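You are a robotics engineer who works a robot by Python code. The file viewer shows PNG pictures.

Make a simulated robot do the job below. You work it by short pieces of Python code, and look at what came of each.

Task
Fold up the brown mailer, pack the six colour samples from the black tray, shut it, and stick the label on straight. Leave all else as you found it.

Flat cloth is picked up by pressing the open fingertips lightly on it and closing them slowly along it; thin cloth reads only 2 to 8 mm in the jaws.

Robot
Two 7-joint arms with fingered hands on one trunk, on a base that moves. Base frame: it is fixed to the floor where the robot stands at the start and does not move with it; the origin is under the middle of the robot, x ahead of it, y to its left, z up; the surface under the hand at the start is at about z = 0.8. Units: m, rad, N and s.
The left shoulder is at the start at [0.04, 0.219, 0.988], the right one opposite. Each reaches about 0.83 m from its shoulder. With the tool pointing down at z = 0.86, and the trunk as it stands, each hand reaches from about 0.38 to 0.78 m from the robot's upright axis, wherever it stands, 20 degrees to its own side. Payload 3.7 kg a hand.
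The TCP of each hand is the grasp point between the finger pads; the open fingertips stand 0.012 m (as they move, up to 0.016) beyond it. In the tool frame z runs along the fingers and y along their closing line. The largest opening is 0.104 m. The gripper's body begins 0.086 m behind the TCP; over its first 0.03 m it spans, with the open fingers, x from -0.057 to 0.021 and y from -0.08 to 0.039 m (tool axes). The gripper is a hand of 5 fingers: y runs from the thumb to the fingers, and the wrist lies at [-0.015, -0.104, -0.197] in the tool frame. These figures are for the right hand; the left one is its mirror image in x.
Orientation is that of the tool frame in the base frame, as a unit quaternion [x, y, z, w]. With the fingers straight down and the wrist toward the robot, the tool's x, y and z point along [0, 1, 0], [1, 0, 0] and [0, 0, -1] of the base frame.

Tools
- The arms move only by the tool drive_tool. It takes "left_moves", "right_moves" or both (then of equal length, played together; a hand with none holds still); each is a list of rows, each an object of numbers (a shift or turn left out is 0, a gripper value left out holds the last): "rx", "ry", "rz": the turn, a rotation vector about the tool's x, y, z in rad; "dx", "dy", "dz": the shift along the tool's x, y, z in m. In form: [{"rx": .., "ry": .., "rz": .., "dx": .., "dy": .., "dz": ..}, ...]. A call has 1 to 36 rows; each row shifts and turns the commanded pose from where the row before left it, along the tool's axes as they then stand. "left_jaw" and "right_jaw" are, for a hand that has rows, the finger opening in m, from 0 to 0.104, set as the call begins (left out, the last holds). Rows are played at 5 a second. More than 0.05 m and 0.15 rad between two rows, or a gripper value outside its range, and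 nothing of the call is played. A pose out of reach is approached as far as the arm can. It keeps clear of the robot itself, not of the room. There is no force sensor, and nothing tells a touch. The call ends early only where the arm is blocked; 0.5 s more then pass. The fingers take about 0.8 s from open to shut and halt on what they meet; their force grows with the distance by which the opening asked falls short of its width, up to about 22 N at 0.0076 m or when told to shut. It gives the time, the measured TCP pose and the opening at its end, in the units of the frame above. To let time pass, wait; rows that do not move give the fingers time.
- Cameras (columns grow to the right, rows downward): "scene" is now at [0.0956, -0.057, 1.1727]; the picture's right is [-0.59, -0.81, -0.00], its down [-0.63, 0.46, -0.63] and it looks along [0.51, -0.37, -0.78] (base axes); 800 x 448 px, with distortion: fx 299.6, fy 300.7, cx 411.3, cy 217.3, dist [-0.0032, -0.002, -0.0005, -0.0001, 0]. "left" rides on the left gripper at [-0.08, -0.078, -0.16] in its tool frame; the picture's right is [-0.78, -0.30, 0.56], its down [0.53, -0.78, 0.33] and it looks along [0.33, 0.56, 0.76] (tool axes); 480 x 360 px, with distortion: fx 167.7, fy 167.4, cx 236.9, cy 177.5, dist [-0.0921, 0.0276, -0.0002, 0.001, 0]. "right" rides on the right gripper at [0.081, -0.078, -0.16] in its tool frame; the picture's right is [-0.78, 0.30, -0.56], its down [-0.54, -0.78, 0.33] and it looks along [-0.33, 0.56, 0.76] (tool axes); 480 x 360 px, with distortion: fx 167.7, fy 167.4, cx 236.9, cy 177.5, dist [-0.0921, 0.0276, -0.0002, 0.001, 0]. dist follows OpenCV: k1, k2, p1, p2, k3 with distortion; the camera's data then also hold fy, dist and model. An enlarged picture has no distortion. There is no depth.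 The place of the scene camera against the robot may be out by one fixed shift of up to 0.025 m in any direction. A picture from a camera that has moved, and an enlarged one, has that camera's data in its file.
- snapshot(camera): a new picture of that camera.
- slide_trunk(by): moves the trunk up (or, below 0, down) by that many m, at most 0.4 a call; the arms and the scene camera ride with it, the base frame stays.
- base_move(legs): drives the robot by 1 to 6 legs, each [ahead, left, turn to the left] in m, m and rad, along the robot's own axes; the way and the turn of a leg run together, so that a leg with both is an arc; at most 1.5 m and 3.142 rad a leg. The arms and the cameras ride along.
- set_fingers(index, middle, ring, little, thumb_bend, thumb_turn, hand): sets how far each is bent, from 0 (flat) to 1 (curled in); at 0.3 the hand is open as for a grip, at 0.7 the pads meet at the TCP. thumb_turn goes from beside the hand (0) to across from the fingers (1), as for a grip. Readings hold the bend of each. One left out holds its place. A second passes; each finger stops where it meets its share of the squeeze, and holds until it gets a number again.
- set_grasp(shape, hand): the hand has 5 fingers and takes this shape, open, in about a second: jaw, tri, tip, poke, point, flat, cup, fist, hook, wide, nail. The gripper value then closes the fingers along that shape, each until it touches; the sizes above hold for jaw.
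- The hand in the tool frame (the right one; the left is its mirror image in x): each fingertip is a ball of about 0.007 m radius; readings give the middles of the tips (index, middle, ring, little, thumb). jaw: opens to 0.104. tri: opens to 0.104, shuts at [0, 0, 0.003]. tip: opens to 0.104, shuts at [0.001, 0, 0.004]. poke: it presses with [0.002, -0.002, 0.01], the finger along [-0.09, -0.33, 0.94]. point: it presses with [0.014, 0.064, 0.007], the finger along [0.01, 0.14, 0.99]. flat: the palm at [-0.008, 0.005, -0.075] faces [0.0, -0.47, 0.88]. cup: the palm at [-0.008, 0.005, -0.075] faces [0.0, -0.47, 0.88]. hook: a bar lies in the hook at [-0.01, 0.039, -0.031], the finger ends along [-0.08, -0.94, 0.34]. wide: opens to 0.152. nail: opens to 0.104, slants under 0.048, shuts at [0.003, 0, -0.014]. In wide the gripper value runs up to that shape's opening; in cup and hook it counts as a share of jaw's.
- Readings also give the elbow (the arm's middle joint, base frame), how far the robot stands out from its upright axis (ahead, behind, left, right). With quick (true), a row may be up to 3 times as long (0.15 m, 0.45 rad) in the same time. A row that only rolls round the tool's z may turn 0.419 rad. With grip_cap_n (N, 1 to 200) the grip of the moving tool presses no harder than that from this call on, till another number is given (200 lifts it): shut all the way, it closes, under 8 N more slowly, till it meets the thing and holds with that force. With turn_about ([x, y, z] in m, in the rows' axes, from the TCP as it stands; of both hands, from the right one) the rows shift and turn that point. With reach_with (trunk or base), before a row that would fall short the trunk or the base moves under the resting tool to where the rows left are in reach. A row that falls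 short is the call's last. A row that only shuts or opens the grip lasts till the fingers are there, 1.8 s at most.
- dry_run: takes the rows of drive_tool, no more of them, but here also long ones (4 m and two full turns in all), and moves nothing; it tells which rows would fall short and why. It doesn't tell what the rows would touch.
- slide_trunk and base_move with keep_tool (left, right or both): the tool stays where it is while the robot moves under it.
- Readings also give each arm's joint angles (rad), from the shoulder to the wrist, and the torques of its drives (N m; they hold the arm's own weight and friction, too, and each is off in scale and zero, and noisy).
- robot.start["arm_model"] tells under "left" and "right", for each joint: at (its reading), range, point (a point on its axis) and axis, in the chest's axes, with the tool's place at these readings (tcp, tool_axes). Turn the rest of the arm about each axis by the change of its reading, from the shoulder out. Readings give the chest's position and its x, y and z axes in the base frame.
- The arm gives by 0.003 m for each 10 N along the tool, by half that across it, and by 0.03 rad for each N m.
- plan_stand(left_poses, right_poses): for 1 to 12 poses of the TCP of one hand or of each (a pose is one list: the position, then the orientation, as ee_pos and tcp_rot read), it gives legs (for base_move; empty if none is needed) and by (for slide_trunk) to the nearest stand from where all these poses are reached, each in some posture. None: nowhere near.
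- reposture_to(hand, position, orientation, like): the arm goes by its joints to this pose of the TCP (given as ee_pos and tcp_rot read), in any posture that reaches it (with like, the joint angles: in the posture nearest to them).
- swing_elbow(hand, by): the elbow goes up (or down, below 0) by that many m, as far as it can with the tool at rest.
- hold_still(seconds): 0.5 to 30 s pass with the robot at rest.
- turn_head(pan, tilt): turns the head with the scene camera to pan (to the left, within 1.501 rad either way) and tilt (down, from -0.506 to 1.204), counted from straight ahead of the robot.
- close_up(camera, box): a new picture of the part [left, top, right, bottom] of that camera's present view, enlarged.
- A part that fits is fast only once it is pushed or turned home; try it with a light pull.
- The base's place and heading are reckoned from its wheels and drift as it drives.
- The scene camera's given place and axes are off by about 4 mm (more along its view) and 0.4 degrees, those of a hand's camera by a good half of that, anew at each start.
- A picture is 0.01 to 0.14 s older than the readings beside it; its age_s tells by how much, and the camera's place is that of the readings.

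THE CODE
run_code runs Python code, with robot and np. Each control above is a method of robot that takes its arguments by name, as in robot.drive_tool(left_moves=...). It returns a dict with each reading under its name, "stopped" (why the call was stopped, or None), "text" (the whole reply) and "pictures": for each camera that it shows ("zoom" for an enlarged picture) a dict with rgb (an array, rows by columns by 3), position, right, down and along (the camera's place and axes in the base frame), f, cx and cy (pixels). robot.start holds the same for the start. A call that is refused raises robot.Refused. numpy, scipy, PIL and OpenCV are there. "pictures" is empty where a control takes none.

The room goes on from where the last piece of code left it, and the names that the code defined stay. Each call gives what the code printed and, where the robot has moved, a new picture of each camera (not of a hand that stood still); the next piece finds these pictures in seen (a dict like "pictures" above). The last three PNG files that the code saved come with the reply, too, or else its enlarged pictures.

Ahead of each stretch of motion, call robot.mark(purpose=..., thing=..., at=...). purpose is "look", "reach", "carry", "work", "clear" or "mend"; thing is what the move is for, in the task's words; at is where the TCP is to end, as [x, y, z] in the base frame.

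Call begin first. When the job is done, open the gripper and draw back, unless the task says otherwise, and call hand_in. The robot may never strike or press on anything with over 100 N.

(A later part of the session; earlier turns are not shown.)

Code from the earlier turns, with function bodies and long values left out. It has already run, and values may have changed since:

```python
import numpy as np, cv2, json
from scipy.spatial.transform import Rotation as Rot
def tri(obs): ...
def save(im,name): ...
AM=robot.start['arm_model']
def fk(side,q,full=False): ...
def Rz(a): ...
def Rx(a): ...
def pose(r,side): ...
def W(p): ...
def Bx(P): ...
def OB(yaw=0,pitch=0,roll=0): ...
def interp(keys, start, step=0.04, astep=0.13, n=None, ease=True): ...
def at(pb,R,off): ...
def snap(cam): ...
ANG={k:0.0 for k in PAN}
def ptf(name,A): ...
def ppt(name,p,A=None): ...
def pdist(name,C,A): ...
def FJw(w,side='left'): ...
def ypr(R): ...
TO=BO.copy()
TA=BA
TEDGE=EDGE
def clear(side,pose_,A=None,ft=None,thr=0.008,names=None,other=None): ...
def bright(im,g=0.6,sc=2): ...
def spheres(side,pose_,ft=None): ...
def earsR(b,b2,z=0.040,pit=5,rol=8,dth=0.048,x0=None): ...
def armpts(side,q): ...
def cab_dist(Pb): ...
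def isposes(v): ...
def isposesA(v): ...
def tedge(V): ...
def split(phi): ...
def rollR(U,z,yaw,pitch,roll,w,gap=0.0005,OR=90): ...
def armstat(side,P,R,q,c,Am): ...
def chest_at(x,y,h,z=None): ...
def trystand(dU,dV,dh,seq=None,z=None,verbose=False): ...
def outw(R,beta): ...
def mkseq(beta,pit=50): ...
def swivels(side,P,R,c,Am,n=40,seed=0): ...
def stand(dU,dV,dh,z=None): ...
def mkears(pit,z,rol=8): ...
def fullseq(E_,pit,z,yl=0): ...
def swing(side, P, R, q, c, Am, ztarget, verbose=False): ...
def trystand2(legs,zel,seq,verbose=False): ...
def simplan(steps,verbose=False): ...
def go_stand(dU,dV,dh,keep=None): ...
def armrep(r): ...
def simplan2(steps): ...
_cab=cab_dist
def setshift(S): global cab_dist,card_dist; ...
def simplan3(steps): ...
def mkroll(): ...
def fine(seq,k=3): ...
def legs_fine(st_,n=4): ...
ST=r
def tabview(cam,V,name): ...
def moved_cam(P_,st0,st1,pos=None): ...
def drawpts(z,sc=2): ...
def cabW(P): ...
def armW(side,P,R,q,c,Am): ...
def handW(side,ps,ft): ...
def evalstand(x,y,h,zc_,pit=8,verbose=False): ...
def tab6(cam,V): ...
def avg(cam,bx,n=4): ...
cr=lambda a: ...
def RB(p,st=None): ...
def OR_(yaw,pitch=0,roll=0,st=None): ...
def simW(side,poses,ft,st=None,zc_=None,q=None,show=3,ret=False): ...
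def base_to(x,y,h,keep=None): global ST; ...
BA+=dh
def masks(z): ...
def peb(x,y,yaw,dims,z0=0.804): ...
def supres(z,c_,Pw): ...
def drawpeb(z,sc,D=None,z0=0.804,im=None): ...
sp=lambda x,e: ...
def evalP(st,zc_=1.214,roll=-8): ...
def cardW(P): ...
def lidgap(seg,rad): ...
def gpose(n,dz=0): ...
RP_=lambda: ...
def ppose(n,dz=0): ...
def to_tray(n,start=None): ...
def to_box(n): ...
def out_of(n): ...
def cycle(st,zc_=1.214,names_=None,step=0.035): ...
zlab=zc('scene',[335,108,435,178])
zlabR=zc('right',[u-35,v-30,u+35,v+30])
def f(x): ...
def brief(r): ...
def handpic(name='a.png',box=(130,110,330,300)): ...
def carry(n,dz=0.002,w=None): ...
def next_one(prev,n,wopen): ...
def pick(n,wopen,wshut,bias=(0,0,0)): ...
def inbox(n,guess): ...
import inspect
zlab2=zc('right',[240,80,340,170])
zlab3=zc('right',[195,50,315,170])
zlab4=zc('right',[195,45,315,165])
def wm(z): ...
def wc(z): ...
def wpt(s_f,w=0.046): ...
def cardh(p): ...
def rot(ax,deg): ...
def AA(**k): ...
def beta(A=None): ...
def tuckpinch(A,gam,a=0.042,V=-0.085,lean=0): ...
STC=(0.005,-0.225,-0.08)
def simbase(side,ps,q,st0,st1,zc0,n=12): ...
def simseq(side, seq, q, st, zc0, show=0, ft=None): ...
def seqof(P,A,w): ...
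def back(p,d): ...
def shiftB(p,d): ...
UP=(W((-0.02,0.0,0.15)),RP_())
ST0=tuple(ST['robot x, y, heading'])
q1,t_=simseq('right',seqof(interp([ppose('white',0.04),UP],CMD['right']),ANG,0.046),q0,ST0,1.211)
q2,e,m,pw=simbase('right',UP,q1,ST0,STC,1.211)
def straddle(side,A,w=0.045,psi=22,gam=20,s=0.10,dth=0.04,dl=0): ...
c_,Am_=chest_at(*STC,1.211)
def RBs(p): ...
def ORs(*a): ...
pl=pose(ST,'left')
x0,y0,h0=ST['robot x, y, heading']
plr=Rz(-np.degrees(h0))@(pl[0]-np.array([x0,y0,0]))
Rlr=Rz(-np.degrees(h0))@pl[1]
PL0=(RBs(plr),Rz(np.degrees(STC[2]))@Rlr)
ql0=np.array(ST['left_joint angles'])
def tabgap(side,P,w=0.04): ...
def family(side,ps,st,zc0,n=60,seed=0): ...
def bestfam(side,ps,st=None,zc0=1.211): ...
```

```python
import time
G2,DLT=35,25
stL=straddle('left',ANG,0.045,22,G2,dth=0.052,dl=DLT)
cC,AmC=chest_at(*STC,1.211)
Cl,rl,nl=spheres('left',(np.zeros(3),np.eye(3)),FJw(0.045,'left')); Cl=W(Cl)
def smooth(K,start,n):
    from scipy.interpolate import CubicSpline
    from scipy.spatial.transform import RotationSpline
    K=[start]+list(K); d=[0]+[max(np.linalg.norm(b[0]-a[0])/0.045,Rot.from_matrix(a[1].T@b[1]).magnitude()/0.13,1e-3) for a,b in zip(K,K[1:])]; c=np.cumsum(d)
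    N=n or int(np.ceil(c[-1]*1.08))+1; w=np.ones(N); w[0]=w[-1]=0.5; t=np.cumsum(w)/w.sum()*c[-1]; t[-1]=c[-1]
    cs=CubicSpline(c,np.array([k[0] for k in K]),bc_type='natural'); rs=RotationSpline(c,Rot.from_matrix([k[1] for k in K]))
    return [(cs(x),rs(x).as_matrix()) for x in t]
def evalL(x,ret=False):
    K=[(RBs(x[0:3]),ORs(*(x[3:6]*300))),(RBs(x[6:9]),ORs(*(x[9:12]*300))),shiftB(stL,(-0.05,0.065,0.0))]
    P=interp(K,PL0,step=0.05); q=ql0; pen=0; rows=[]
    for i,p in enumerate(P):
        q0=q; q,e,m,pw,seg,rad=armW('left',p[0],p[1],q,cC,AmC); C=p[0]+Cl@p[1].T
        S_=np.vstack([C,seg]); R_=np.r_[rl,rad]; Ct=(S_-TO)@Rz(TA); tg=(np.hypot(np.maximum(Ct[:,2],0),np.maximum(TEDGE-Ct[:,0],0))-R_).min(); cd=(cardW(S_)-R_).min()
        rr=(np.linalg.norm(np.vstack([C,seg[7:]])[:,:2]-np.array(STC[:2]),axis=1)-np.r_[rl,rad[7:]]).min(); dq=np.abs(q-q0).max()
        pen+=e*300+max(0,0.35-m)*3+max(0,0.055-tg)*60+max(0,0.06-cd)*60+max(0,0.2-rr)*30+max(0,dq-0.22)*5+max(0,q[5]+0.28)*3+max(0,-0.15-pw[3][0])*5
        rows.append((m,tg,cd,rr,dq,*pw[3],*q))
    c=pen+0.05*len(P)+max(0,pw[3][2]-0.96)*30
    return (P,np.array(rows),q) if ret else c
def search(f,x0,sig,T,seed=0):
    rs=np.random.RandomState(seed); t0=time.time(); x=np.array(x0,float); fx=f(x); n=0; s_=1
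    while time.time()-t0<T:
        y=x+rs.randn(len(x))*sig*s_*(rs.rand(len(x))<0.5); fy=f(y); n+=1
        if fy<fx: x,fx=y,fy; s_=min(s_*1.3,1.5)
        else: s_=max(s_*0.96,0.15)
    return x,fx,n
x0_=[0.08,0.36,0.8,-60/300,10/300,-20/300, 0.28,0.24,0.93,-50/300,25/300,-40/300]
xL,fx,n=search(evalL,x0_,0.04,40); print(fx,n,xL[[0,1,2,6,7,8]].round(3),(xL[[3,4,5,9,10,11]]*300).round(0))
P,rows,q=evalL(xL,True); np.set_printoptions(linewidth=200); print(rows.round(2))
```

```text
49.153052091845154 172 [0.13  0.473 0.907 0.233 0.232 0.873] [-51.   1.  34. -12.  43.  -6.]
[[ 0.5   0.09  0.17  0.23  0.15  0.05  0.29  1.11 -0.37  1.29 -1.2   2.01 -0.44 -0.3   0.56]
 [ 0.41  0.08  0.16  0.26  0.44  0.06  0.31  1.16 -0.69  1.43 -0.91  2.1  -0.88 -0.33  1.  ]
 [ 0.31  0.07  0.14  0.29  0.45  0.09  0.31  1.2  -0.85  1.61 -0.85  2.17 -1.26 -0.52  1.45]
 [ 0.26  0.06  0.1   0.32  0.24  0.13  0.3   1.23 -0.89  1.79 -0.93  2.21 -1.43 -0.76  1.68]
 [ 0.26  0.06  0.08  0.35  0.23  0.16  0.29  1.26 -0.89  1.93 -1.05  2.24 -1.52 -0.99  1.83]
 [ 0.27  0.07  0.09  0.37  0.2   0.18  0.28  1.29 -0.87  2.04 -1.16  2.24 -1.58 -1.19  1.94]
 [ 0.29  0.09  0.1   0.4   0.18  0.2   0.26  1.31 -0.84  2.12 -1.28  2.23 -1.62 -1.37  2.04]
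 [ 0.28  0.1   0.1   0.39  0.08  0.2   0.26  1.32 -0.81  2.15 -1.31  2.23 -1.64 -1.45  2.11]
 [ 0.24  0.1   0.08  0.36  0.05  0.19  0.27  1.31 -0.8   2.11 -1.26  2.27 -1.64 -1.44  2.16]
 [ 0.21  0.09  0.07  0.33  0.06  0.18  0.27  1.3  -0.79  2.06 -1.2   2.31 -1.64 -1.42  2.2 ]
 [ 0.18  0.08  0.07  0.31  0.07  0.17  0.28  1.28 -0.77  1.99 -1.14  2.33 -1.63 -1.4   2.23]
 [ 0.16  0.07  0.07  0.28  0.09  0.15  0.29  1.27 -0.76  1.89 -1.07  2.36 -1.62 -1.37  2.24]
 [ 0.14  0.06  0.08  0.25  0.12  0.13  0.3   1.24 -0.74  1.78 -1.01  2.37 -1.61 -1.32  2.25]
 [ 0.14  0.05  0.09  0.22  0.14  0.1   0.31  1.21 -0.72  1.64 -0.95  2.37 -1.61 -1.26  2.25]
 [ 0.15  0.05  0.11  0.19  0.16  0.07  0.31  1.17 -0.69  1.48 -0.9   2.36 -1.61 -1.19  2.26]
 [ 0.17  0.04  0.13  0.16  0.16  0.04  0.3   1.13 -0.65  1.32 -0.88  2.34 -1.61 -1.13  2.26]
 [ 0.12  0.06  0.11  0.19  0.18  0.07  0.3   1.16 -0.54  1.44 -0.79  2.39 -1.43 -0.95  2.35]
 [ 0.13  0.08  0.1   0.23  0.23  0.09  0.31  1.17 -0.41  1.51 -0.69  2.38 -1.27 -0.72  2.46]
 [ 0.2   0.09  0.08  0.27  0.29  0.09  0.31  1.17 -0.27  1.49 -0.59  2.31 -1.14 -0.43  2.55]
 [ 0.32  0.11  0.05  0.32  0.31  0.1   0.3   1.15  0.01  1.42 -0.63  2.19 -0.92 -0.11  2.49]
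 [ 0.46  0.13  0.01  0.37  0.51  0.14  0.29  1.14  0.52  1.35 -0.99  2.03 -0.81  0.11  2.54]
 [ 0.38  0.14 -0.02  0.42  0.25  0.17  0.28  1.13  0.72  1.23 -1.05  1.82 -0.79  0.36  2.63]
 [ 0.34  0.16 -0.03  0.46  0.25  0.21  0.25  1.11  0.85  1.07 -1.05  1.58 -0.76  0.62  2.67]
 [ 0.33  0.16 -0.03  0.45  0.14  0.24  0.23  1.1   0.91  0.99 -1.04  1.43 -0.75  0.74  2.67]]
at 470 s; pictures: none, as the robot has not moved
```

```python
def fkW(side,q,c,Am):
    p,R,pts,axs=fk(side,np.array(q,float),True); pw=pts@Am.T+c
    return (Am@p+c,Am@R),pw,np.vstack([np.linspace(pw[1],pw[3],8),np.linspace(pw[3],pw[5],8)])
RAD=np.r_[np.full(8,0.06),np.linspace(0.06,0.045,8)]
def envL(p,seg,st=STC):
    C=p[0]+Cl@p[1].T; S_=np.vstack([C,seg]); R_=np.r_[rl,RAD]; Ct=(S_-TO)@Rz(TA)
    return (np.hypot(np.maximum(Ct[:,2],0),np.maximum(TEDGE-Ct[:,0],0))-R_).min(),(cardW(S_)-R_).min(),(np.linalg.norm(np.vstack([C,seg[7:]])[:,:2]-np.array(st[:2]),axis=1)-np.r_[rl,RAD[7:]]).min()
toR=lambda P,st=STC:(np.atleast_2d(P)-np.array([st[0],st[1],0]))@Rz(np.degrees(st[2]))
rgL=np.array(AM['left']['range'])
def evalJ(q,ret=False):
    pen=0; o=[]
    for t in np.linspace(0.15,1,7):
        p,pw,seg=fkW('left',ql0*(1-t)+q*t,cC,AmC); tg,cd,rr=envL(p,seg); pen+=max(0,0.075-tg)*60+max(0,0.07-cd)*60+max(0,0.2-rr)*30; o.append((tg,cd,rr,*toR(p[0])[0],*toR(pw[3])[0]))
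    m=np.minimum(q-rgL[:,0],rgL[:,1]-q).min(); C=p[0]+Cl@p[1].T
    pen+=max(0,0.25-m)*10+max(0,0.855-(C[:,2]-rl).min())*100+0.15*np.linalg.norm(q-qT)+0.1*np.linalg.norm(q-ql0)
    return np.array(o) if ret else pen
qT=armW('left',stL[0],stL[1],np.array([0.68,0.16,0.15,1.2,1.25,-1.45,-0.27]),cC,AmC)[0]; print(qT.round(2))
qr,fx,n=search(evalJ,[-0.85,0.5,0.0,2.15,0.9,-0.9,-0.2],0.15,15); print(fx,n,qr.round(2)); print(evalJ(qr,True).round(3)); pr=fkW('left',qr,cC,AmC)[0]; print(ypr(pr[1]))
P=interp([shiftB(stL,(-0.25,0.04,-0.03)),shiftB(stL,(-0.05,0.065,0.0)),shiftB(stL,(0.012,0.05,0.0)),stL],pr); print(tabgap('left',P))
q,t_=simseq('left',seqof(P,ANG,0.045),qr,STC,1.211,show=2); print(t_)
```

```text
[ 0.67  0.16  0.12  1.27  1.19 -1.43 -0.25]
11.231387817033001 2027 [ 0.44  0.48  0.38  2.26  0.61  0.07 -0.  ]
[[-0.019  0.115  0.214  0.204  0.198  0.683  0.026  0.498  1.056]
 [-0.01   0.09   0.227  0.348  0.155  0.779  0.043  0.481  1.029]
 [ 0.087  0.076  0.276  0.455  0.141  0.916  0.065  0.463  1.007]
 [ 0.154  0.07   0.324  0.511  0.158  1.072  0.09   0.443  0.99 ]
 [ 0.134  0.072  0.355  0.514  0.204  1.224  0.117  0.421  0.977]
 [ 0.116  0.084  0.363  0.469  0.271  1.351  0.145  0.398  0.97 ]
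 [ 0.108  0.07   0.351  0.388  0.35   1.436  0.173  0.373  0.967]]
[ -0.8 126.5   1.9]
0.1382011348266854
0 e0.000 m0.21 card0.079 cab0.482 lid0.356 tab0.100 sw0.29 dq0.06 el [0.19 0.14 0.96] [0.38 0.48 0.4  2.3  0.63 0.03 0.02]
2 e0.000 m0.08 card0.125 cab0.482 lid0.384 tab0.086 sw0.25 dq0.12 el [0.13 0.15 0.95] [ 0.14  0.52  0.5   2.43  0.74 -0.07  0.12]
4 e0.000 m0.00 card0.161 cab0.482 lid0.399 tab0.097 sw0.23 dq0.14 el [0.06 0.18 0.96] [-0.13  0.61  0.59  2.51  0.86 -0.09  0.22]
6 e0.018 m0.00 card0.162 cab0.482 lid0.409 tab0.140 sw0.23 dq0.17 el [-0.01  0.22  1.  ] [-0.45  0.73  0.68  2.51  0.97 -0.01  0.29]
8 e0.018 m0.00 card0.154 cab0.482 lid0.415 tab0.211 sw0.23 dq0.18 el [-0.04  0.26  1.07] [-0.81  0.9   0.78  2.51  1.04  0.12  0.38]
10 e0.001 m0.00 card0.128 cab0.482 lid0.410 tab0.279 sw0.23 dq0.16 el [-0.04  0.28  1.14] [-1.13  1.06  0.88  2.51  1.    0.22  0.53]
12 e0.001 m0.00 card0.102 cab0.482 lid0.395 tab0.270 sw0.24 dq0.34 el [-0.02  0.29  1.15] [-1.15  1.15  0.81  2.46  0.42  0.18  1.18]
14 e0.000 m0.00 card0.085 cab0.482 lid0.369 tab0.247 sw0.27 dq0.14 el [0.02 0.3  1.17] [-1.15  1.3   0.7   2.37  0.1   0.2   1.59]
16 e0.000 m0.06 card0.068 cab0.482 lid0.334 tab0.217 sw0.30 dq0.16 el [0.1  0.31 1.2 ] [-1.1   1.55  0.49  2.25  0.28  0.26  1.53]
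18 e0.000 m0.00 card0.021 cab0.482 lid0.290 tab0.199 sw0.34 dq0.14 el [0.19 0.28 1.24] [-1.15  1.88  0.43  2.08  0.7   0.41  1.32]
20 e0.000 m0.00 card-0.017 cab0.482 lid0.247 tab0.210 sw0.40 dq0.13 el [0.25 0.24 1.27] [-1.15  2.12  0.43  1.83  0.82  0.58  1.4 ]
22 e0.005 m0.00 card0.020 cab0.482 lid0.221 tab0.225 sw0.47 dq0.16 el [0.3  0.18 1.29] [-1.15  2.42  0.29  1.52  1.02  0.83  1.48]
24 e0.086 m0.00 card0.098 cab0.482 lid0.235 tab0.287 sw0.53 dq0.16 el [0.33 0.14 1.3 ] [-1.15  2.57  0.29  1.19  1.08  0.96  1.66]
26 e0.086 m0.00 card0.100 cab0.482 lid0.195 tab0.283 sw0.51 dq0.06 el [0.33 0.14 1.3 ] [-1.15  2.57  0.4   1.31  1.1   0.81  1.6 ]
err 0.0877 marg 0.00 card -0.017 cab 0.482 lid 0.195 table 0.086 sw 0.23 dq 0.34
at 470 s; pictures: none, as the robot has not moved
```

```python
def jline(qa,qb,st=STC,n=12):
    c,Am=chest_at(*st,1.211); o=[]
    for t in np.linspace(0,1,n)[1:]:
        p,pw,seg=fkW('left',qa*(1-t)+qb*t,c,Am); o.append((*envL(p,seg,st),*toR(p[0],st)[0],*toR(pw[3],st)[0]))
    return np.array(o)
res=[]
for pos in ((0.10,0.33,0.87),(0.10,0.40,0.87),(0.13,0.38,0.89)):
  for ang in ((-30,30,0),(-50,30,-20),(-20,20,-30),(-45,45,-30)):
    ps=(RBs(pos),ORs(*ang)); F=[f for f in family('left',ps,STC,1.211,n=24) if f[3][5]<0 and f[1]>0.1 and abs(f[3][6])<2]
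    for f in sorted(F,key=lambda f:f[0])[:2]:
        o=jline(ql0,f[3]); P=interp([(RBs((0.27,0.25,0.92)),Rot.from_matrix([ps[1],stL[1]]).mean().as_matrix()),shiftB(stL,(-0.05,0.065,0.0)),stL],ps); q,t_=simseq('left',seqof(P,ANG,0.045),f[3],STC,1.211)
        print(pos,ang,f[3].round(2),'line tab %.3f card %.3f trunk %.3f'%tuple(o[:,:3].min(0)),'el',o[-1,6:].round(2),'\n     ',t_,q.round(2))
```

```text
(0.1, 0.33, 0.87) (-30, 30, 0) [-0.62 -0.26  1.38  2.15  1.76 -1.82 -1.49] line tab -0.019 card 0.029 trunk 0.150 el [-0.14  0.16  0.96] 
      err 0.0000 marg 0.16 card -0.034 cab 0.366 lid 0.138 table 0.035 sw 0.28 dq 0.18 [ 0.69  0.05  0.27  1.27  1.04 -1.54 -0.3 ]
(0.1, 0.33, 0.87) (-50, 30, -20) [ 1.73  2.46 -2.45  1.96  2.48 -1.14 -1.74] line tab 0.035 card 0.064 trunk 0.284 el [-0.2   0.43  1.16] 
      err 0.0587 marg 0.00 card -0.039 cab 0.482 lid 0.145 table 0.135 sw 0.33 dq 1.42 [ 1.12  0.79 -1.28  1.27  2.45 -0.65 -0.47]
(0.1, 0.33, 0.87) (-20, 20, -30) [-0.76 -0.07  1.19  2.11  1.76 -1.7  -0.91] line tab -0.026 card 0.029 trunk 0.182 el [-0.17  0.22  0.97] 
      err 0.0000 marg 0.26 card -0.041 cab 0.419 lid 0.143 table 0.047 sw 0.30 dq 0.16 [ 0.66  0.19  0.09  1.27  1.22 -1.41 -0.24]
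(0.1, 0.33, 0.87) (-45, 45, -30) [-0.99  0.28  0.81  1.77  2.31 -1.55 -1.4 ] line tab -0.017 card 0.061 trunk 0.203 el [-0.21  0.32  1.03] 
      err 0.0001 marg 0.17 card -0.045 cab 0.480 lid 0.145 table 0.082 sw 0.34 dq 0.21 [ 0.74  0.54 -0.47  1.27  1.71 -1.02 -0.2 ]
(0.1, 0.4, 0.87) (-30, 30, 0) [-0.55 -0.04  1.45  1.95  1.77 -1.88 -1.45] line tab -0.020 card -0.018 trunk 0.199 el [-0.12  0.23  0.94] 
      err 0.0000 marg 0.14 card -0.034 cab 0.428 lid 0.138 table 0.035 sw 0.28 dq 0.17 [ 0.69  0.05  0.29  1.27  1.03 -1.54 -0.31]
(0.1, 0.4, 0.87) (-50, 30, -20) [-1.02  0.51  0.91  1.72  2.2  -1.61 -1.48] line tab -0.019 card 0.030 trunk 0.233 el [-0.19  0.39  1.06] 
      err 0.0001 marg 0.14 card -0.045 cab 0.482 lid 0.145 table 0.135 sw 0.34 dq 0.22 [ 0.75  0.56 -0.5   1.27  1.74 -1.   -0.2 ]
(0.1, 0.4, 0.87) (-50, 30, -20) [ 1.76  2.37 -2.38  1.72  2.57 -1.31 -1.79] line tab 0.027 card 0.056 trunk 0.292 el [-0.17  0.45  1.16] 
      err 0.0602 marg 0.00 card -0.039 cab 0.482 lid 0.145 table 0.135 sw 0.34 dq 1.43 [ 1.11  0.79 -1.28  1.27  2.45 -0.65 -0.47]
(0.1, 0.4, 0.87) (-20, 20, -30) [-0.61  0.1   1.33  1.88  1.73 -1.87 -0.9 ] line tab -0.030 card -0.019 trunk 0.211 el [-0.14  0.27  0.95] 
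      err 0.0000 marg 0.15 card -0.041 cab 0.466 lid 0.140 table 0.039 sw 0.31 dq 0.16 [ 0.67  0.12  0.18  1.27  1.13 -1.48 -0.27]
(0.1, 0.4, 0.87) (-45, 45, -30) [-0.91  0.41  0.89  1.53  2.35 -1.69 -1.4 ] line tab -0.019 card 0.026 trunk 0.235 el [-0.18  0.36  1.03] 
      err 0.0001 marg 0.24 card -0.044 cab 0.482 lid 0.145 table 0.080 sw 0.35 dq 0.21 [ 0.73  0.53 -0.45  1.27  1.7  -1.03 -0.2 ]
(0.13, 0.38, 0.89) (-30, 30, 0) [-0.56 -0.06  1.38  2.09  1.78 -1.8  -1.34] line tab -0.019 card -0.004 trunk 0.195 el [-0.13  0.22  0.94] 
      err 0.0000 marg 0.20 card -0.034 cab 0.425 lid 0.139 table 0.037 sw 0.28 dq 0.17 [ 0.68  0.08  0.23  1.27  1.08 -1.51 -0.29]
(0.13, 0.38, 0.89) (-50, 30, -20) [-1.    0.51  0.92  1.84  2.19 -1.53 -1.36] line tab -0.019 card 0.025 trunk 0.226 el [-0.18  0.39  1.05] 
      err 0.0001 marg 0.17 card -0.045 cab 0.482 lid 0.145 table 0.153 sw 0.34 dq 0.22 [ 0.75  0.56 -0.5   1.27  1.74 -1.   -0.2 ]
(0.13, 0.38, 0.89) (-50, 30, -20) [ 1.75  2.36 -2.34  1.84  2.57 -1.22 -1.68] line tab 0.019 card 0.046 trunk 0.286 el [-0.17  0.45  1.16] 
      err 0.0596 marg 0.00 card -0.039 cab 0.482 lid 0.145 table 0.153 sw 0.34 dq 1.43 [ 1.11  0.79 -1.28  1.27  2.45 -0.65 -0.47]
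(0.13, 0.38, 0.89) (-20, 20, -30) [-0.62  0.1   1.26  2.01  1.75 -1.78 -0.78] line tab -0.023 card -0.010 trunk 0.202 el [-0.14  0.27  0.95] 
      err 0.0000 marg 0.24 card -0.041 cab 0.468 lid 0.142 table 0.043 sw 0.31 dq 0.16 [ 0.67  0.15  0.13  1.27  1.18 -1.44 -0.25]
(0.13, 0.38, 0.89) (-45, 45, -30) [-0.9   0.4   0.89  1.68  2.34 -1.6  -1.3 ] line tab -0.019 card 0.020 trunk 0.222 el [-0.18  0.36  1.02] 
      err 0.0001 marg 0.26 card -0.044 cab 0.482 lid 0.145 table 0.100 sw 0.35 dq 0.21 [ 0.73  0.53 -0.45  1.27  1.7  -1.03 -0.2 ]
at 470 s; pictures: none, as the robot has not moved
```

```python
print(ST['text'][:1500])
def rodpose(side,A,R,w,s=0.10,dth=0.045,gap=0.0):
    # thumb tip behind the flap's outer face; back off along the face normal till the thumb only touches
    sg=-1 if side=='right' else 1; nm='DR' if side=='right' else 'DL'; ft=FJw(w,side); off=0.0095
    Rp,t=ptf(nm,A)
    for it in range(40):
        ps=at(ppt(nm,(0.1525+s,sg*(0.115+dth),-off),A),R,ft[4]); C,r_,n_m=spheres(side,ps,ft)
        i0=n_m.index('th'); T=np.vstack([np.linspace(C[i],C[i+1],4) for i in range(i0,i0+6)]); rr=np.concatenate([np.linspace(r_[i],r_[i+1],4) for i in range(i0,i0+6)])
        d=(pdist(nm,T,A)-rr).min()
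        if d>=gap-0.0003: break
        off+=max(0.0005,(gap-d))
    return ps,off
for ang in ((-45,30,-10),(-50,25,-20),(-55,30,-20)):
    R=OB(*ang); print(ang,'thumb dir',(Rz(-BA)@R@np.array([0,0.15,0.99])).round(2))
    for th,b_ in ((0,96.5),(30,96.5),(60,96.5),(100,96.5),(100,70),(100,42)):
        A=AA(tuck=57 if th==100 else 105,DL=th,beta=b_); ps,off=rodpose('left',A,R,0.06); print('  ',th,b_,round(off,4),Bx(ps[0]).round(3),clear('left',ps,A,FJw(0.06,'left'),thr=0.012))
```

```text
clock: 469.9
left_ee_pos: [0.025, 0.4923, 0.6402]
left_tcp_rot: [0.966, 0.236, -0.023, -0.103]
left_gripper_width: 0.0362
left_shape: jaw
left_bend: [0.56, 0.56, 0.56, 0.56, 0.56, 1.0]
left_fingertips: [[-0.0057, 0.0251, 0.0047], [0.0113, 0.0241, 0.0034], [0.0277, 0.0263, 0.0001], [0.0427, 0.0284, -0.012], [0.0, -0.026, 0.003]]
left_joint angles: [-0.241, 1.229, -1.326, 1.962, -0.293, -0.302, 0.435]
left_joint torques: [0.62, 10.78, -0.08, 4.95, -0.08, 0.54, 0.04]
left_elbow: [-0.0388, 0.7254, 1.0904]
right_ee_pos: [0.4842, -0.2618, 0.8385]
right_tcp_rot: [0.038, 0.997, -0.004, 0.072]
right_gripper_width: 0.0342
right_shape: jaw
right_bend: [0.56, 0.57, 0.61, 0.61, 0.57, 1.0]
right_fingertips: [[0.0061, 0.0254, 0.0043], [-0.011, 0.0241, 0.004], [-0.0271, 0.0201, 0.0003], [-0.0431, 0.0207, -0.0122], [0.0, -0.0247, 0.0029]]
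right_joint angles: [1.187, 1.564, -1.847, 1.192, -0.532, 1.086, 0.951]
right_joint torques: [7.33, 5.99, 5.9, -0.72, 0.66, 0.15, -0.02]
right_elbow: [0.2317, -0.2869, 1.1992]
right joints allow a turn about the tool's z of: [4.014, -4.887]
trunk travel left (down, up): [-0.452, 0.02]
robot x, y, heading: [0.0566, 0.2208, 0.218]
stands out: [0.371, 0.309, 0.58, 0.724]
chest position: [0.0572, 0.2203, 1.2109]
chest axes: [[0.9753, 0.2207, 0.0003], [-0.2207, 0.9753, 0.0009], [-0.0001, -0.001, 1.0]]
head pan, tilt: [0.0, 0.998]
(-45, 30, -10) thumb dir [ 0.35 -0.54 -0.77]
   0 96.5 0.0271 [0.145 0.14  0.192] {'DL': ('th', 1)}
   30 96.5 0.0147 [0.109 0.141 0.197] {'DL': ('th', 0)}
   60 96.5 0.0095 [0.085 0.126 0.199] {'lid': ('f0', -4), 'tuck': ('f0', -3), 'DL': ('tip4', 1)}
   100 96.5 0.0095 [0.073 0.097 0.201] {'lid': ('tip0', -4), 'tuck': ('f0', -9), 'DL': ('tip4', 1)}
   100 70 0.0095 [0.03  0.097 0.174] {'lid': ('f0', 2), 'tuck': ('f0', 2), 'DL': ('tip4', 1)}
   100 42 0.0095 [0.002 0.097 0.129] {'lid': ('tip0', 5), 'DL': ('tip4', 1)}
(-50, 25, -20) thumb dir [ 0.14 -0.61 -0.78]
   0 96.5 0.0182 [0.138 0.138 0.19 ] {'DL': ('th', 0)}
   30 96.5 0.0095 [0.106 0.137 0.193] {'DL': ('th', 0)}
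   60 96.5 0.0095 [0.086 0.124 0.196] {'lid': ('f0', -2), 'tuck': ('f0', -2), 'DL': ('tip4', 1)}
   100 96.5 0.0095 [0.074 0.095 0.197] {'lid': ('f0', -7), 'tuck': ('f0', -8), 'DL': ('tip4', 1)}
   100 70 0.0095 [0.031 0.095 0.171] {'lid': ('tip0', 1), 'tuck': ('f0', 10), 'DL': ('tip4', 1)}
   100 42 0.0095 [0.003 0.095 0.125] {'lid': ('tip0', 1), 'DL': ('tip4', 0)}
(-55, 30, -20) thumb dir [ 0.14 -0.67 -0.74]
   0 96.5 0.0185 [0.136 0.138 0.192] {'DL': ('th', 0)}
   30 96.5 0.0095 [0.103 0.137 0.196] {'DL': ('tip4', 0)}
   60 96.5 0.0095 [0.084 0.124 0.198] {'lid': ('f0', -5), 'tuck': ('f0', -4), 'DL': ('tip4', 1)}
   100 96.5 0.0095 [0.072 0.095 0.2  ] {'lid': ('tip1', -1), 'tuck': ('f0', -9), 'DL': ('tip4', 1)}
   100 70 0.0095 [0.029 0.095 0.173] {'lid': ('tip0', -1), 'tuck': ('f0', 6), 'DL': ('tip4', 1)}
   100 42 0.0095 [0.001 0.095 0.128] {'lid': ('tip0', 2), 'DL': ('tip4', 1)}
at 470 s; pictures: none, as the robot has not moved
```

```python
def quad(z,seed,thr=170):
    g=z['rgb'].min(2); m=(g>thr).astype(np.uint8); m=cv2.morphologyEx(m,cv2.MORPH_CLOSE,np.ones((3,3),np.uint8))
    n,l,st,c=cv2.connectedComponentsWithStats(m); return l==l[seed[1],seed[0]]
s=1/1.5
obs={'NL':[(zlab,343*s,452*s),(zlabR,400/2.5,205/2.5),(zlab2,249*s,88*s),(zlab3,268*s,63*s),(zlab4,192,45)],
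     'NR':[(zlab,626*s,529*s),(zlabR,380/2.5,292/2.5),(zlab2,215*s,223*s),(zlab3,184*s,139*s),(zlab4,140,94)],
     'FL':[(zlab,527*s,157*s),(zlabR,608/2.5,457/2.5),(zlab2,421*s,306*s),(zlab3,443*s,298*s),(zlab4,307,206)],
     'FR':[(zlab,792*s,223*s),(zlabR,603/2.5,554/2.5),(zlab3,402*s,400*s),(zlab4,283,274)]}
LC={}
for k,o in obs.items():
    X,res=tri(o); X2,res2=tri(o[1:]); LC[k]=X; print(k,X.round(4),np.round(res,4),X2.round(4))
print(np.linalg.norm(LC['NL']-LC['NR']),np.linalg.norm(LC['FL']-LC['FR']),np.linalg.norm(LC['NL']-LC['FL']),np.linalg.norm(LC['NR']-LC['FR']))
for nm,o in {'plateR':[(zlab2,251*s,305*s),(zlab3,222*s,219*s)],'plateRback':[(zlab2,270*s,317*s),(zlab3,240*s,238*s)],'blockfootNR':[(zlab2,106*s,425*s),(zlab3,119*s,358*s),(zlab4,93,248)],'blocktopNR':[(zlab2,272*s,335*s),(zlab3,233*s,260*s),(zlab4,172,174)],'plateL':[(zlab2,292*s,122*s),(zlab3,319*s,110*s)]}.items(): print(nm,[np.round(v,4) for v in tri(o)])
save(bright(zlab2['rgb'],0.55,2),'a.png'); save(bright(zlab3['rgb'],0.55,2),'b.png'); save(bright(zlab['rgb'],0.7,1.5),'c.png')
```

```text
NL [0.6281 0.4989 0.8752] [0.001  0.0019 0.001  0.0007 0.0014] [0.629  0.5021 0.8741]
NR [0.6189 0.4239 0.8751] [0.0013 0.0019 0.0005 0.0005 0.0022] [0.6198 0.4271 0.8738]
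FL [0.7413 0.4845 0.876 ] [0.0007 0.0017 0.0011 0.001  0.0009] [0.7431 0.4877 0.8748]
FR [0.7319 0.4093 0.876 ] [0.0008 0.0014 0.0011 0.0012] [0.7352 0.4152 0.8732]
0.07554872839317789 0.07579967845901078 0.11410421732656643 0.11391021304887058
plateR [array([0.642 , 0.4101, 0.8736]), array([0.0008, 0.0008])]
plateRback [array([0.6498, 0.4097, 0.8746]), array([0.0001, 0.0001])]
blockfootNR [array([0.6502, 0.4004, 0.803 ]), array([0.0009, 0.0004, 0.0009])]
blocktopNR [array([0.6506, 0.4015, 0.8746]), array([0.0008, 0.0018, 0.001 ])]
plateL [array([0.6551, 0.5116, 0.8738]), array([0.0002, 0.0002])]
at 470 s; pictures: a.png, b.png, c.png
```

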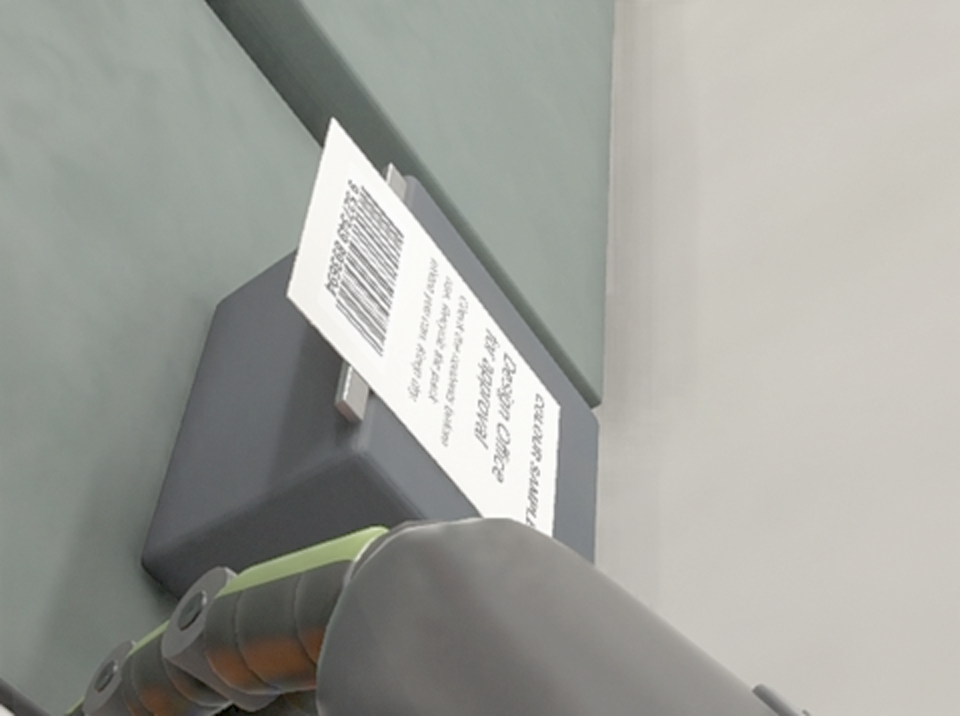

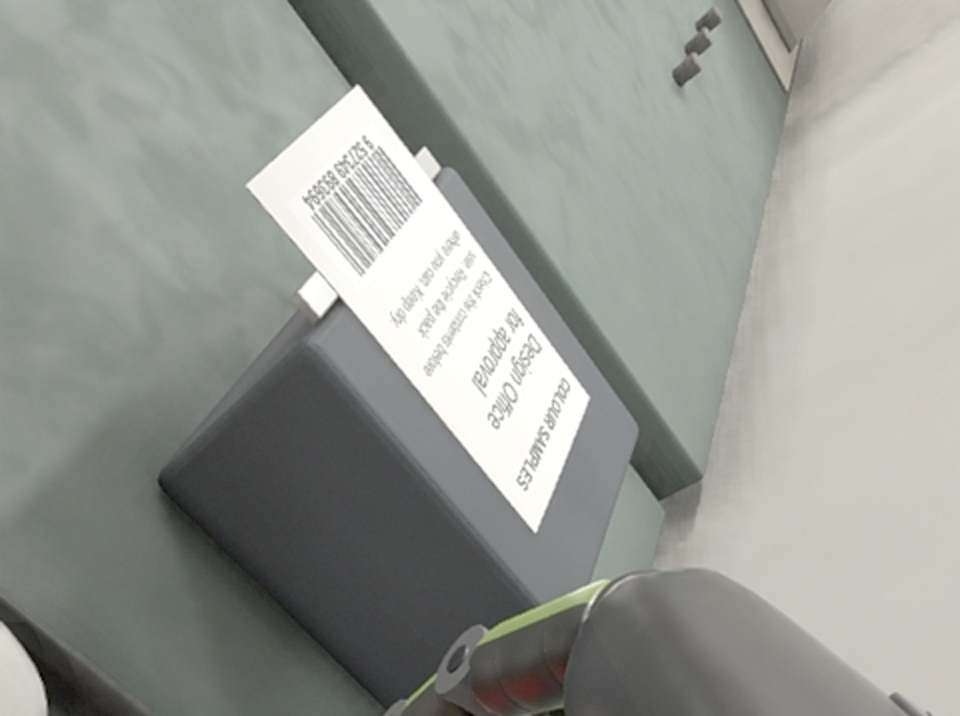

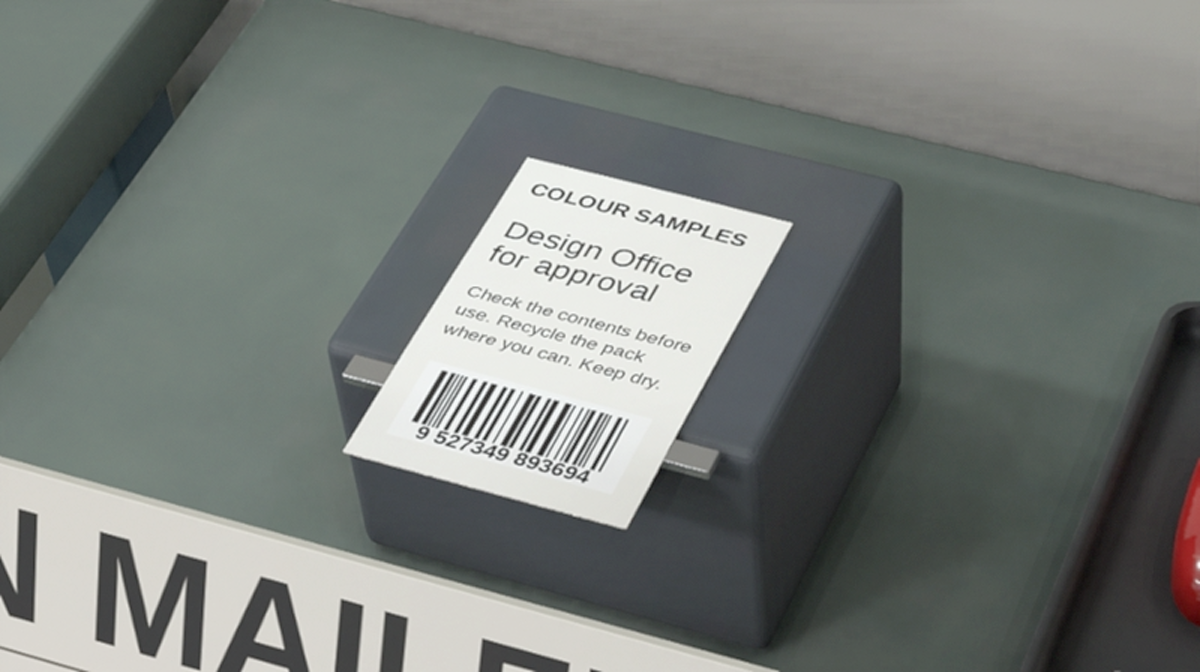

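```python
seenst=set()
for k,v in list(globals().items()):
    if isinstance(v,dict) and 'robot x, y, heading' in v:
        seenst.add((v.get('clock'),tuple(v['robot x, y, heading']),tuple(v.get('stands out',())),k))
for x in sorted(seenst,key=lambda x:x[0] or 0): print(x, round(np.hypot(x[1][0]+0.235,x[1][1]+0.462),3))
pics=[(k,v['position'].round(3).tolist()) for k,v in globals().items() if isinstance(v,dict) and 'rgb' in v and 'position' in v and v['position'][2]>1.15]
print(sorted(set(map(lambda p:tuple(np.round(p[1],2)),pics))))
```

```text
(469.9, (0.0566, 0.2208, 0.218), (0.371, 0.309, 0.58, 0.724), 'r') 0.742
(469.9, (0.0566, 0.2208, 0.218), (0.371, 0.309, 0.58, 0.724), 'ST') 0.742
[(np.float64(-0.07), np.float64(-0.19), np.float64(1.4)), (np.float64(-0.07), np.float64(-0.18), np.float64(1.4)), (np.float64(0.02), np.float64(-0.15), np.float64(1.32)), (np.float64(0.02), np.float64(0.21), np.float64(1.4)), (np.float64(0.03), np.float64(-0.16), np.float64(1.32)), (np.float64(0.03), np.float64(0.04), np.float64(1.4)), (np.float64(0.06), np.float64(0.04), np.float64(1.4)), (np.float64(0.07), np.float64(0.04), np.float64(1.4)), (np.float64(0.16), np.float64(0.26), np.float64(1.4))]
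at 470 s; pictures: none, as the robot has not moved
```

```python
for k,v in globals().copy().items():
    if isinstance(v,dict) and 'rgb' in v and 'position' in v and v['position'][2]>1.1 and v['rgb'].shape[1]>=700: print(k,v['position'].round(3),v['along'].round(2),v['rgb'].shape)
S=snap('scene'); print(toR(S['position'],ST0))
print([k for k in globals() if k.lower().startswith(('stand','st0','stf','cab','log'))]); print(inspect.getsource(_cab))
```

```text
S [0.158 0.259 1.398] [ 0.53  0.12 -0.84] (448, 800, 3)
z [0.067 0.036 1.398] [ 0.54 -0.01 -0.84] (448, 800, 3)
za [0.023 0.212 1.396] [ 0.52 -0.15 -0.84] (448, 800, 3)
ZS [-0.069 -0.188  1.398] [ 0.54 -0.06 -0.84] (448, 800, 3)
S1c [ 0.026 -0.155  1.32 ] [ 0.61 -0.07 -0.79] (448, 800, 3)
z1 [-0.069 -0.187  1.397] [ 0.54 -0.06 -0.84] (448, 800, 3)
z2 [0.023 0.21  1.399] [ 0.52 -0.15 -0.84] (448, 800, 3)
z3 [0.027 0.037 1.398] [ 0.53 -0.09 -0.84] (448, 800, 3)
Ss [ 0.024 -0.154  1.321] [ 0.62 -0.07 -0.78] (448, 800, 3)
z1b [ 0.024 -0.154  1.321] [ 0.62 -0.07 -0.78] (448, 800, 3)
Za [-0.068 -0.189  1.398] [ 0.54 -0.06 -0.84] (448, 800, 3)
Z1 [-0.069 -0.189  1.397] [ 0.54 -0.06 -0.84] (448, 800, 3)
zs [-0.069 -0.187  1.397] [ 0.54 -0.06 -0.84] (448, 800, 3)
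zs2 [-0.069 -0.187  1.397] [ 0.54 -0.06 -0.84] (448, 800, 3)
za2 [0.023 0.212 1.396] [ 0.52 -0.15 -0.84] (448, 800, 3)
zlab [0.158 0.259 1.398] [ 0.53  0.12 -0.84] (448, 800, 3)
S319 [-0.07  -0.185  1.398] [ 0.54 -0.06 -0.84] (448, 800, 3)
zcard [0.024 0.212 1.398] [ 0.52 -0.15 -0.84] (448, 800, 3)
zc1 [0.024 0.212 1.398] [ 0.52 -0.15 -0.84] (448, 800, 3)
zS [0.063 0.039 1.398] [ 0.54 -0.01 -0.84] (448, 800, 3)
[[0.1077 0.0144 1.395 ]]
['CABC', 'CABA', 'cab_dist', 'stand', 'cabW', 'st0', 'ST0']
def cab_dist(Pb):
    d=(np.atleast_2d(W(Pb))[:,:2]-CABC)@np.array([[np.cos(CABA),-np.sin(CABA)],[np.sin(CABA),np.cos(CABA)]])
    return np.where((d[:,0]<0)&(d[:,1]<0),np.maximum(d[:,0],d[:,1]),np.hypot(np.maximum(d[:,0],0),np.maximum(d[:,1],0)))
at 470 s; pictures: none, as the robot has not moved
```

```python
def dense(side,ps,w):
    C,r_,nm=spheres(side,ps,FJw(w,side)); out={}
    for key,first in (('th','th'),('f0','f0'),('f1','f1'),('f2','f2'),('f3','f3')):
        i0=nm.index(first); out[key]=(np.vstack([np.linspace(C[i],C[i+1],3) for i in range(i0,i0+6)]),np.concatenate([np.linspace(r_[i],r_[i+1],3) for i in range(i0,i0+6)]))
    out['f']=(np.vstack([out['f%d'%i][0] for i in range(4)]),np.concatenate([out['f%d'%i][1] for i in range(4)]))
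    return out
def mir(side,y,p,r): return OB(y,p,r) if side=='right' else OB(-y,p,-r)
def cornerpose(side,A,R,w,s=0.095,gapf=0.0):
    # thumb on the flap, fingers just on the lid's back: solve for the thumb's depth on the flap
    sg=-1 if side=='right' else 1; nm='DR' if side=='right' else 'DL'; d=0.015
    for it in range(60):
        ps=at(ppt(nm,(0.1525+s,sg*(0.115+d),-0.0093),A),R,FJw(w,side)[4]); D=dense(side,ps,w); g=(pdist('lid',D['f'][0],A)-D['f'][1]).min()-gapf
        if g<0.0003 or d>0.075: break
        d+=max(0.0005,g*0.8)
    return ps,d
for w in (0.04,0.05):
 for ang in ((50,25,25),(55,20,20),(55,30,30),(45,25,35)):
    R=mir('right',*ang); o=[]
    for b_ in (96,80,60,38):
        A=AA(tuck=55,DR=100,beta=b_); ps,d=cornerpose('right',A,R,w); C,r_,nm=spheres('right',ps,FJw(w,'right')); Rp,t=ptf('lid',A); L=(C[nm.index('tip0')]-t)@Rp
        o.append((b_,round(d,3),round(L[0]-0.1525,3),round(L[1],3),{k:v for k,v in clear('right',ps,A,FJw(w,'right'),thr=0.008).items() if k not in('DR',)}))
    print(w,ang,'wrist',Bx(ps[0]+ps[1]@np.array([-0.015,-0.104,-0.197])).round(2)); [print('    ',x) for x in o]
```

```text
0.04 (50, 25, 25) wrist [-0.05 -0.29  0.24]
     (96, np.float64(0.022), np.float64(0.121), np.float64(-0.084), {'lid': ('f0', 1), 'tuck': ('f0', 1)})
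     (80, np.float64(0.029), np.float64(0.111), np.float64(-0.083), {'lid': ('tip0', 0)})
     (60, np.float64(0.033), np.float64(0.097), np.float64(-0.082), {'lid': ('tip0', 0)})
     (38, np.float64(0.03), np.float64(0.081), np.float64(-0.083), {'lid': ('tip0', 0)})
0.04 (55, 20, 20) wrist [-0.03 -0.27  0.26]
     (96, np.float64(0.018), np.float64(0.116), np.float64(-0.078), {'lid': ('f0', 0), 'tuck': ('f0', 0)})
     (80, np.float64(0.024), np.float64(0.108), np.float64(-0.077), {'lid': ('tip0', 0)})
     (60, np.float64(0.026), np.float64(0.096), np.float64(-0.077), {'lid': ('tip0', 0)})
     (38, np.float64(0.024), np.float64(0.083), np.float64(-0.077), {'lid': ('tip0', 0)})
0.04 (55, 30, 30) wrist [-0.04 -0.3   0.22]
     (96, np.float64(0.022), np.float64(0.124), np.float64(-0.085), {'lid': ('tip0', 0), 'tuck': ('f0', 1)})
     (80, np.float64(0.029), np.float64(0.114), np.float64(-0.084), {'lid': ('tip0', 0)})
     (60, np.float64(0.033), np.float64(0.1), np.float64(-0.083), {'lid': ('tip0', 0)})
     (38, np.float64(0.032), np.float64(0.084), np.float64(-0.083), {'lid': ('tip0', 0)})
0.04 (45, 25, 35) wrist [-0.05 -0.3   0.22]
     (96, np.float64(0.029), np.float64(0.121), np.float64(-0.089), {'lid': ('tip0', 0), 'tuck': ('f0', 2)})
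     (80, np.float64(0.035), np.float64(0.109), np.float64(-0.088), {'lid': ('tip0', 0)})
     (60, np.float64(0.037), np.float64(0.093), np.float64(-0.087), {'lid': ('tip0', 0)})
     (38, np.float64(0.031), np.float64(0.076), np.float64(-0.088), {'lid': ('tip1', 0)})
0.05 (50, 25, 25) wrist [-0.05 -0.28  0.23]
     (96, np.float64(0.028), np.float64(0.126), np.float64(-0.077), {'lid': ('f0', 1), 'tuck': ('f0', 1)})
     (80, np.float64(0.037), np.float64(0.113), np.float64(-0.076), {'lid': ('tip0', 0), 'tuck': ('f0', 6)})
     (60, np.float64(0.041), np.float64(0.096), np.float64(-0.075), {'lid': ('tip0', 0)})
     (38, np.float64(0.038), np.float64(0.078), np.float64(-0.076), {'lid': ('tip0', 0)})
0.05 (55, 20, 20) wrist [-0.03 -0.27  0.26]
     (96, np.float64(0.023), np.float64(0.12), np.float64(-0.071), {'lid': ('f0', 1), 'tuck': ('f0', 1)})
     (80, np.float64(0.03), np.float64(0.11), np.float64(-0.069), {'lid': ('tip0', 0)})
     (60, np.float64(0.033), np.float64(0.095), np.float64(-0.069), {'lid': ('tip0', 0)})
     (38, np.float64(0.03), np.float64(0.08), np.float64(-0.069), {'lid': ('tip0', 0)})
0.05 (55, 30, 30) wrist [-0.04 -0.3   0.21]
     (96, np.float64(0.028), np.float64(0.129), np.float64(-0.079), {'lid': ('f0', 0), 'tuck': ('f0', 0)})
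     (80, np.float64(0.037), np.float64(0.117), np.float64(-0.077), {'lid': ('tip0', 0), 'tuck': ('f0', 8)})
     (60, np.float64(0.041), np.float64(0.1), np.float64(-0.076), {'lid': ('tip0', 0)})
     (38, np.float64(0.04), np.float64(0.081), np.float64(-0.076), {'lid': ('tip0', 0)})
0.05 (45, 25, 35) wrist [-0.05 -0.29  0.22]
     (96, np.float64(0.036), np.float64(0.125), np.float64(-0.083), {'lid': ('f0', 1), 'tuck': ('f0', 1)})
     (80, np.float64(0.044), np.float64(0.111), np.float64(-0.082), {'lid': ('tip0', 0)})
     (60, np.float64(0.046), np.float64(0.092), np.float64(-0.081), {'lid': ('tip0', 0)})
     (38, np.float64(0.039), np.float64(0.072), np.float64(-0.082), {'lid': ('tip1', 0)})
at 470 s; pictures: none, as the robot has not moved
```

```python
HANG=(45,25,35); WS=0.05
def tp(A,g=45,off=0):
    p=tuckpinch(A,g)
    if off:
        Rr=Rz(BA)@rot([0,-1,0],off)@Rz(-BA); X=p[0]+p[1]@np.array([0,0,0.0035]); R=Rr@p[1]; p=(X-R@np.array([0,0,0.0035]),R)
    return p
def sweep(side,A0,ths,R=None):
    R=mir(side,*HANG) if R is None else R; nm='DR' if side=='right' else 'DL'; out=[]
    for t in ths:
        A=dict(A0); A[nm]=t; out.append((rodpose(side,A,R,WS,s=0.095,dth=0.047-0.002*t/75)[0],A,WS))
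    return out
def lower(side,A0,bs,th=100):
    R=mir(side,*HANG); out=[]
    for b_ in bs:
        A=dict(A0); A.update(DL=th,DR=th,lid=180-A['B']-b_); out.append((cornerpose(side,A,R,WS)[0],A,WS))
    return out
def tuckpose(A,R,w,a=0.035,V=0.03):
    return at(ppt('tuck',(0.3065+a,V,-0.0093),A),R,FJw(w,'left')[4])
def plan_all(st,zc0,g=45,off=25,show=0):
    q,e,m,pw=simbase('right',UP,q1,ST0,st,1.211); print('after base',q.round(2),round(e,3),pw[3].round(2))
    p0=tp(ANG,g,off); pre=back(p0,0.06)
    S1=seqof(interp([(W((-0.03,-0.10,0.25)),Rot.from_matrix([UP[1],p0[1]]).mean().as_matrix()),pre,p0],UP),ANG,0.04)
    S2=[(tp(AA(tuck=t),g),AA(tuck=t),0.002) for t in np.arange(30,111,10)]
    A1=AA(tuck=57,DL=75); S4=sweep('right',A1,np.arange(12,80,9))
    S3=seqof(interp([back(S2[-1][0],0.07),shiftB(S4[0][0],(-0.03,-0.05,0.07)),S4[0][0]],S2[-1][0]),A1,0.04)
    S5=lower('right',A1,np.arange(90,37,-6.5))
    for S_ in (S1,S2,S3,S4,S5):
        q,t_=simseq('right',S_,q,st,zc0); print('  R',len(S_),t_,q.round(2))
    L4=sweep('left',AA(tuck=110),np.arange(0,80,15)); L5=lower('left',A1,np.arange(90,37,-6.5))
    pl0=(RB(plr,st),Rz(np.degrees(st[2]))@Rlr)
    K=[(RB((0.11,0.22,0.73),st),OR_(-76,4,-3,st)),(RB((0.18,0.18,0.85),st),OR_(-72,20,-10,st)),(RB((0.36,0.14,0.97),st),OR_(-60,25,-22,st)),shiftB(L4[0][0],(-0.04,0.04,0.07)),L4[0][0]]
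    P=interp(K,pl0); print('  tab',round(tabgap('left',P),3))
    L6=seqof(interp([shiftB(L5[-1][0],(-0.03,0.03,0.05)),tuckpose(AA(beta=38,tuck=57),OB(-15,5,0),0.045),tuckpose(AA(beta=20,tuck=103),OB(-15,35,0),0.045),(W((-0.08,0.03,0.085)),OB(-15,0,0))],L5[-1][0]),AA(beta=38,tuck=57,DL=90,DR=90),0.045)
    q=ql0
    for S_ in (seqof(P,ANG,0.045),L4,L5,L6):
        q,t_=simseq('left',S_,q,st,zc0,show=show); print('  L',len(S_),t_,q.round(2))
for st in ((-0.10,-0.18,-0.03),(-0.09,-0.185,0.08)):
    print(st); plan_all(st,1.211,show=0)
```

```text
(-0.1, -0.18, -0.03)
after base [ 1.43  0.65 -1.55  1.44 -1.28  0.94  2.23] 0.0 [ 0.19 -0.58  1.17]
  R 16 err 0.0002 marg 0.00 card 0.403 cab 0.121 lid 0.109 table 0.307 sw 0.44 dq 0.26 [ 1.76  0.88 -2.03  1.44 -0.47  0.1   2.98]
  R 9 err 0.0001 marg 0.10 card 0.526 cab 0.121 lid 0.098 table 0.041 sw 0.44 dq 0.67 [ 0.57  0.09  0.29  0.82 -0.78  1.43  0.92]
  R 17 err 0.0016 marg 0.10 card 0.535 cab 0.121 lid 0.117 table 0.032 sw 0.52 dq 0.21 [ 1.29  0.4  -0.51  0.13 -1.33  1.31  2.18]
  R 8 err 0.0016 marg 0.10 card 0.562 cab 0.121 lid 0.137 table 0.205 sw 0.56 dq 0.31 [ 0.93  0.59 -0.49  0.92 -1.33  1.16  2.59]
  R 9 err 0.0002 marg 0.31 card 0.528 cab 0.121 lid 0.137 table 0.152 sw 0.51 dq 0.12 [ 0.59  0.67 -0.45  1.26 -1.31  0.99  2.61]
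  tab 0.084
  L 24 err 0.0107 marg 0.00 card 0.034 cab 0.473 lid 0.136 table 0.021 sw 0.28 dq 0.51 [ 1.45  0.16 -2.12  0.33  0.23  0.93  2.15]
  L 6 err 0.0108 marg 0.30 card 0.054 cab 0.473 lid 0.136 table 0.240 sw 0.57 dq 0.24 [ 1.58  0.37 -2.13  0.91  0.28  0.61  2.06]
  L 9 err 0.0002 marg 0.45 card 0.049 cab 0.473 lid 0.138 table 0.172 sw 0.52 dq 0.08 [ 1.42  0.51 -2.    1.24  0.28  0.36  1.83]
  L 18 err 0.0002 marg 0.00 card 0.049 cab 0.473 lid 0.107 table 0.177 sw 0.40 dq 0.29 [ 2.   -0.23 -2.57  1.68  0.91 -0.54  2.14]
(-0.09, -0.185, 0.08)
after base [ 1.41  0.83 -1.54  1.61 -1.34  0.9   2.34] 0.0 [ 0.21 -0.6   1.18]
  R 16 err 0.0009 marg 0.00 card 0.403 cab 0.153 lid 0.109 table 0.307 sw 0.40 dq 0.34 [ 1.91  1.06 -2.21  1.61 -0.44  0.02  2.97]
  R 9 err 0.0592 marg 0.00 card 0.526 cab 0.153 lid 0.099 table 0.042 sw 0.41 dq 0.62 [ 1.26  0.69 -2.34  1.05 -1.58 -1.8   3.  ]
  R 17 err 0.4455 marg 0.00 card 0.535 cab 0.151 lid 0.117 table 0.032 sw 0.38 dq 3.17 [ 1.63  0.74 -2.46  0.74  0.55  1.02  1.89]
  R 8 err 0.0002 marg 0.08 card 0.562 cab 0.153 lid 0.137 table 0.239 sw 0.53 dq 0.10 [ 1.79  0.88 -2.49  1.15  0.52  0.79  1.8 ]
  R 9 err 0.0002 marg 0.09 card 0.528 cab 0.153 lid 0.138 table 0.172 sw 0.49 dq 0.10 [ 1.64  1.02 -2.38  1.42  0.59  0.6   1.5 ]
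  tab 0.09
  L 24 err 0.0219 marg 0.20 card 0.030 cab 0.467 lid 0.139 table 0.021 sw 0.28 dq 0.90 [ 1.41  0.07 -1.85  0.33 -0.08  0.91  2.21]
  L 6 err 0.0219 marg 0.25 card 0.052 cab 0.467 lid 0.129 table 0.239 sw 0.58 dq 0.22 [ 1.45  0.25 -1.84  0.78 -0.14  0.68  2.27]
  L 9 err 0.0002 marg 0.66 card 0.052 cab 0.467 lid 0.138 table 0.172 sw 0.53 dq 0.10 [ 1.32  0.4  -1.81  1.16 -0.17  0.41  2.15]
  L 18 err 0.0042 marg 0.00 card 0.049 cab 0.466 lid 0.107 table 0.177 sw 0.41 dq 0.46 [ 2.03 -0.36 -2.57  1.63  0.94 -0.47  2.14]
at 470 s; pictures: none, as the robot has not moved
```

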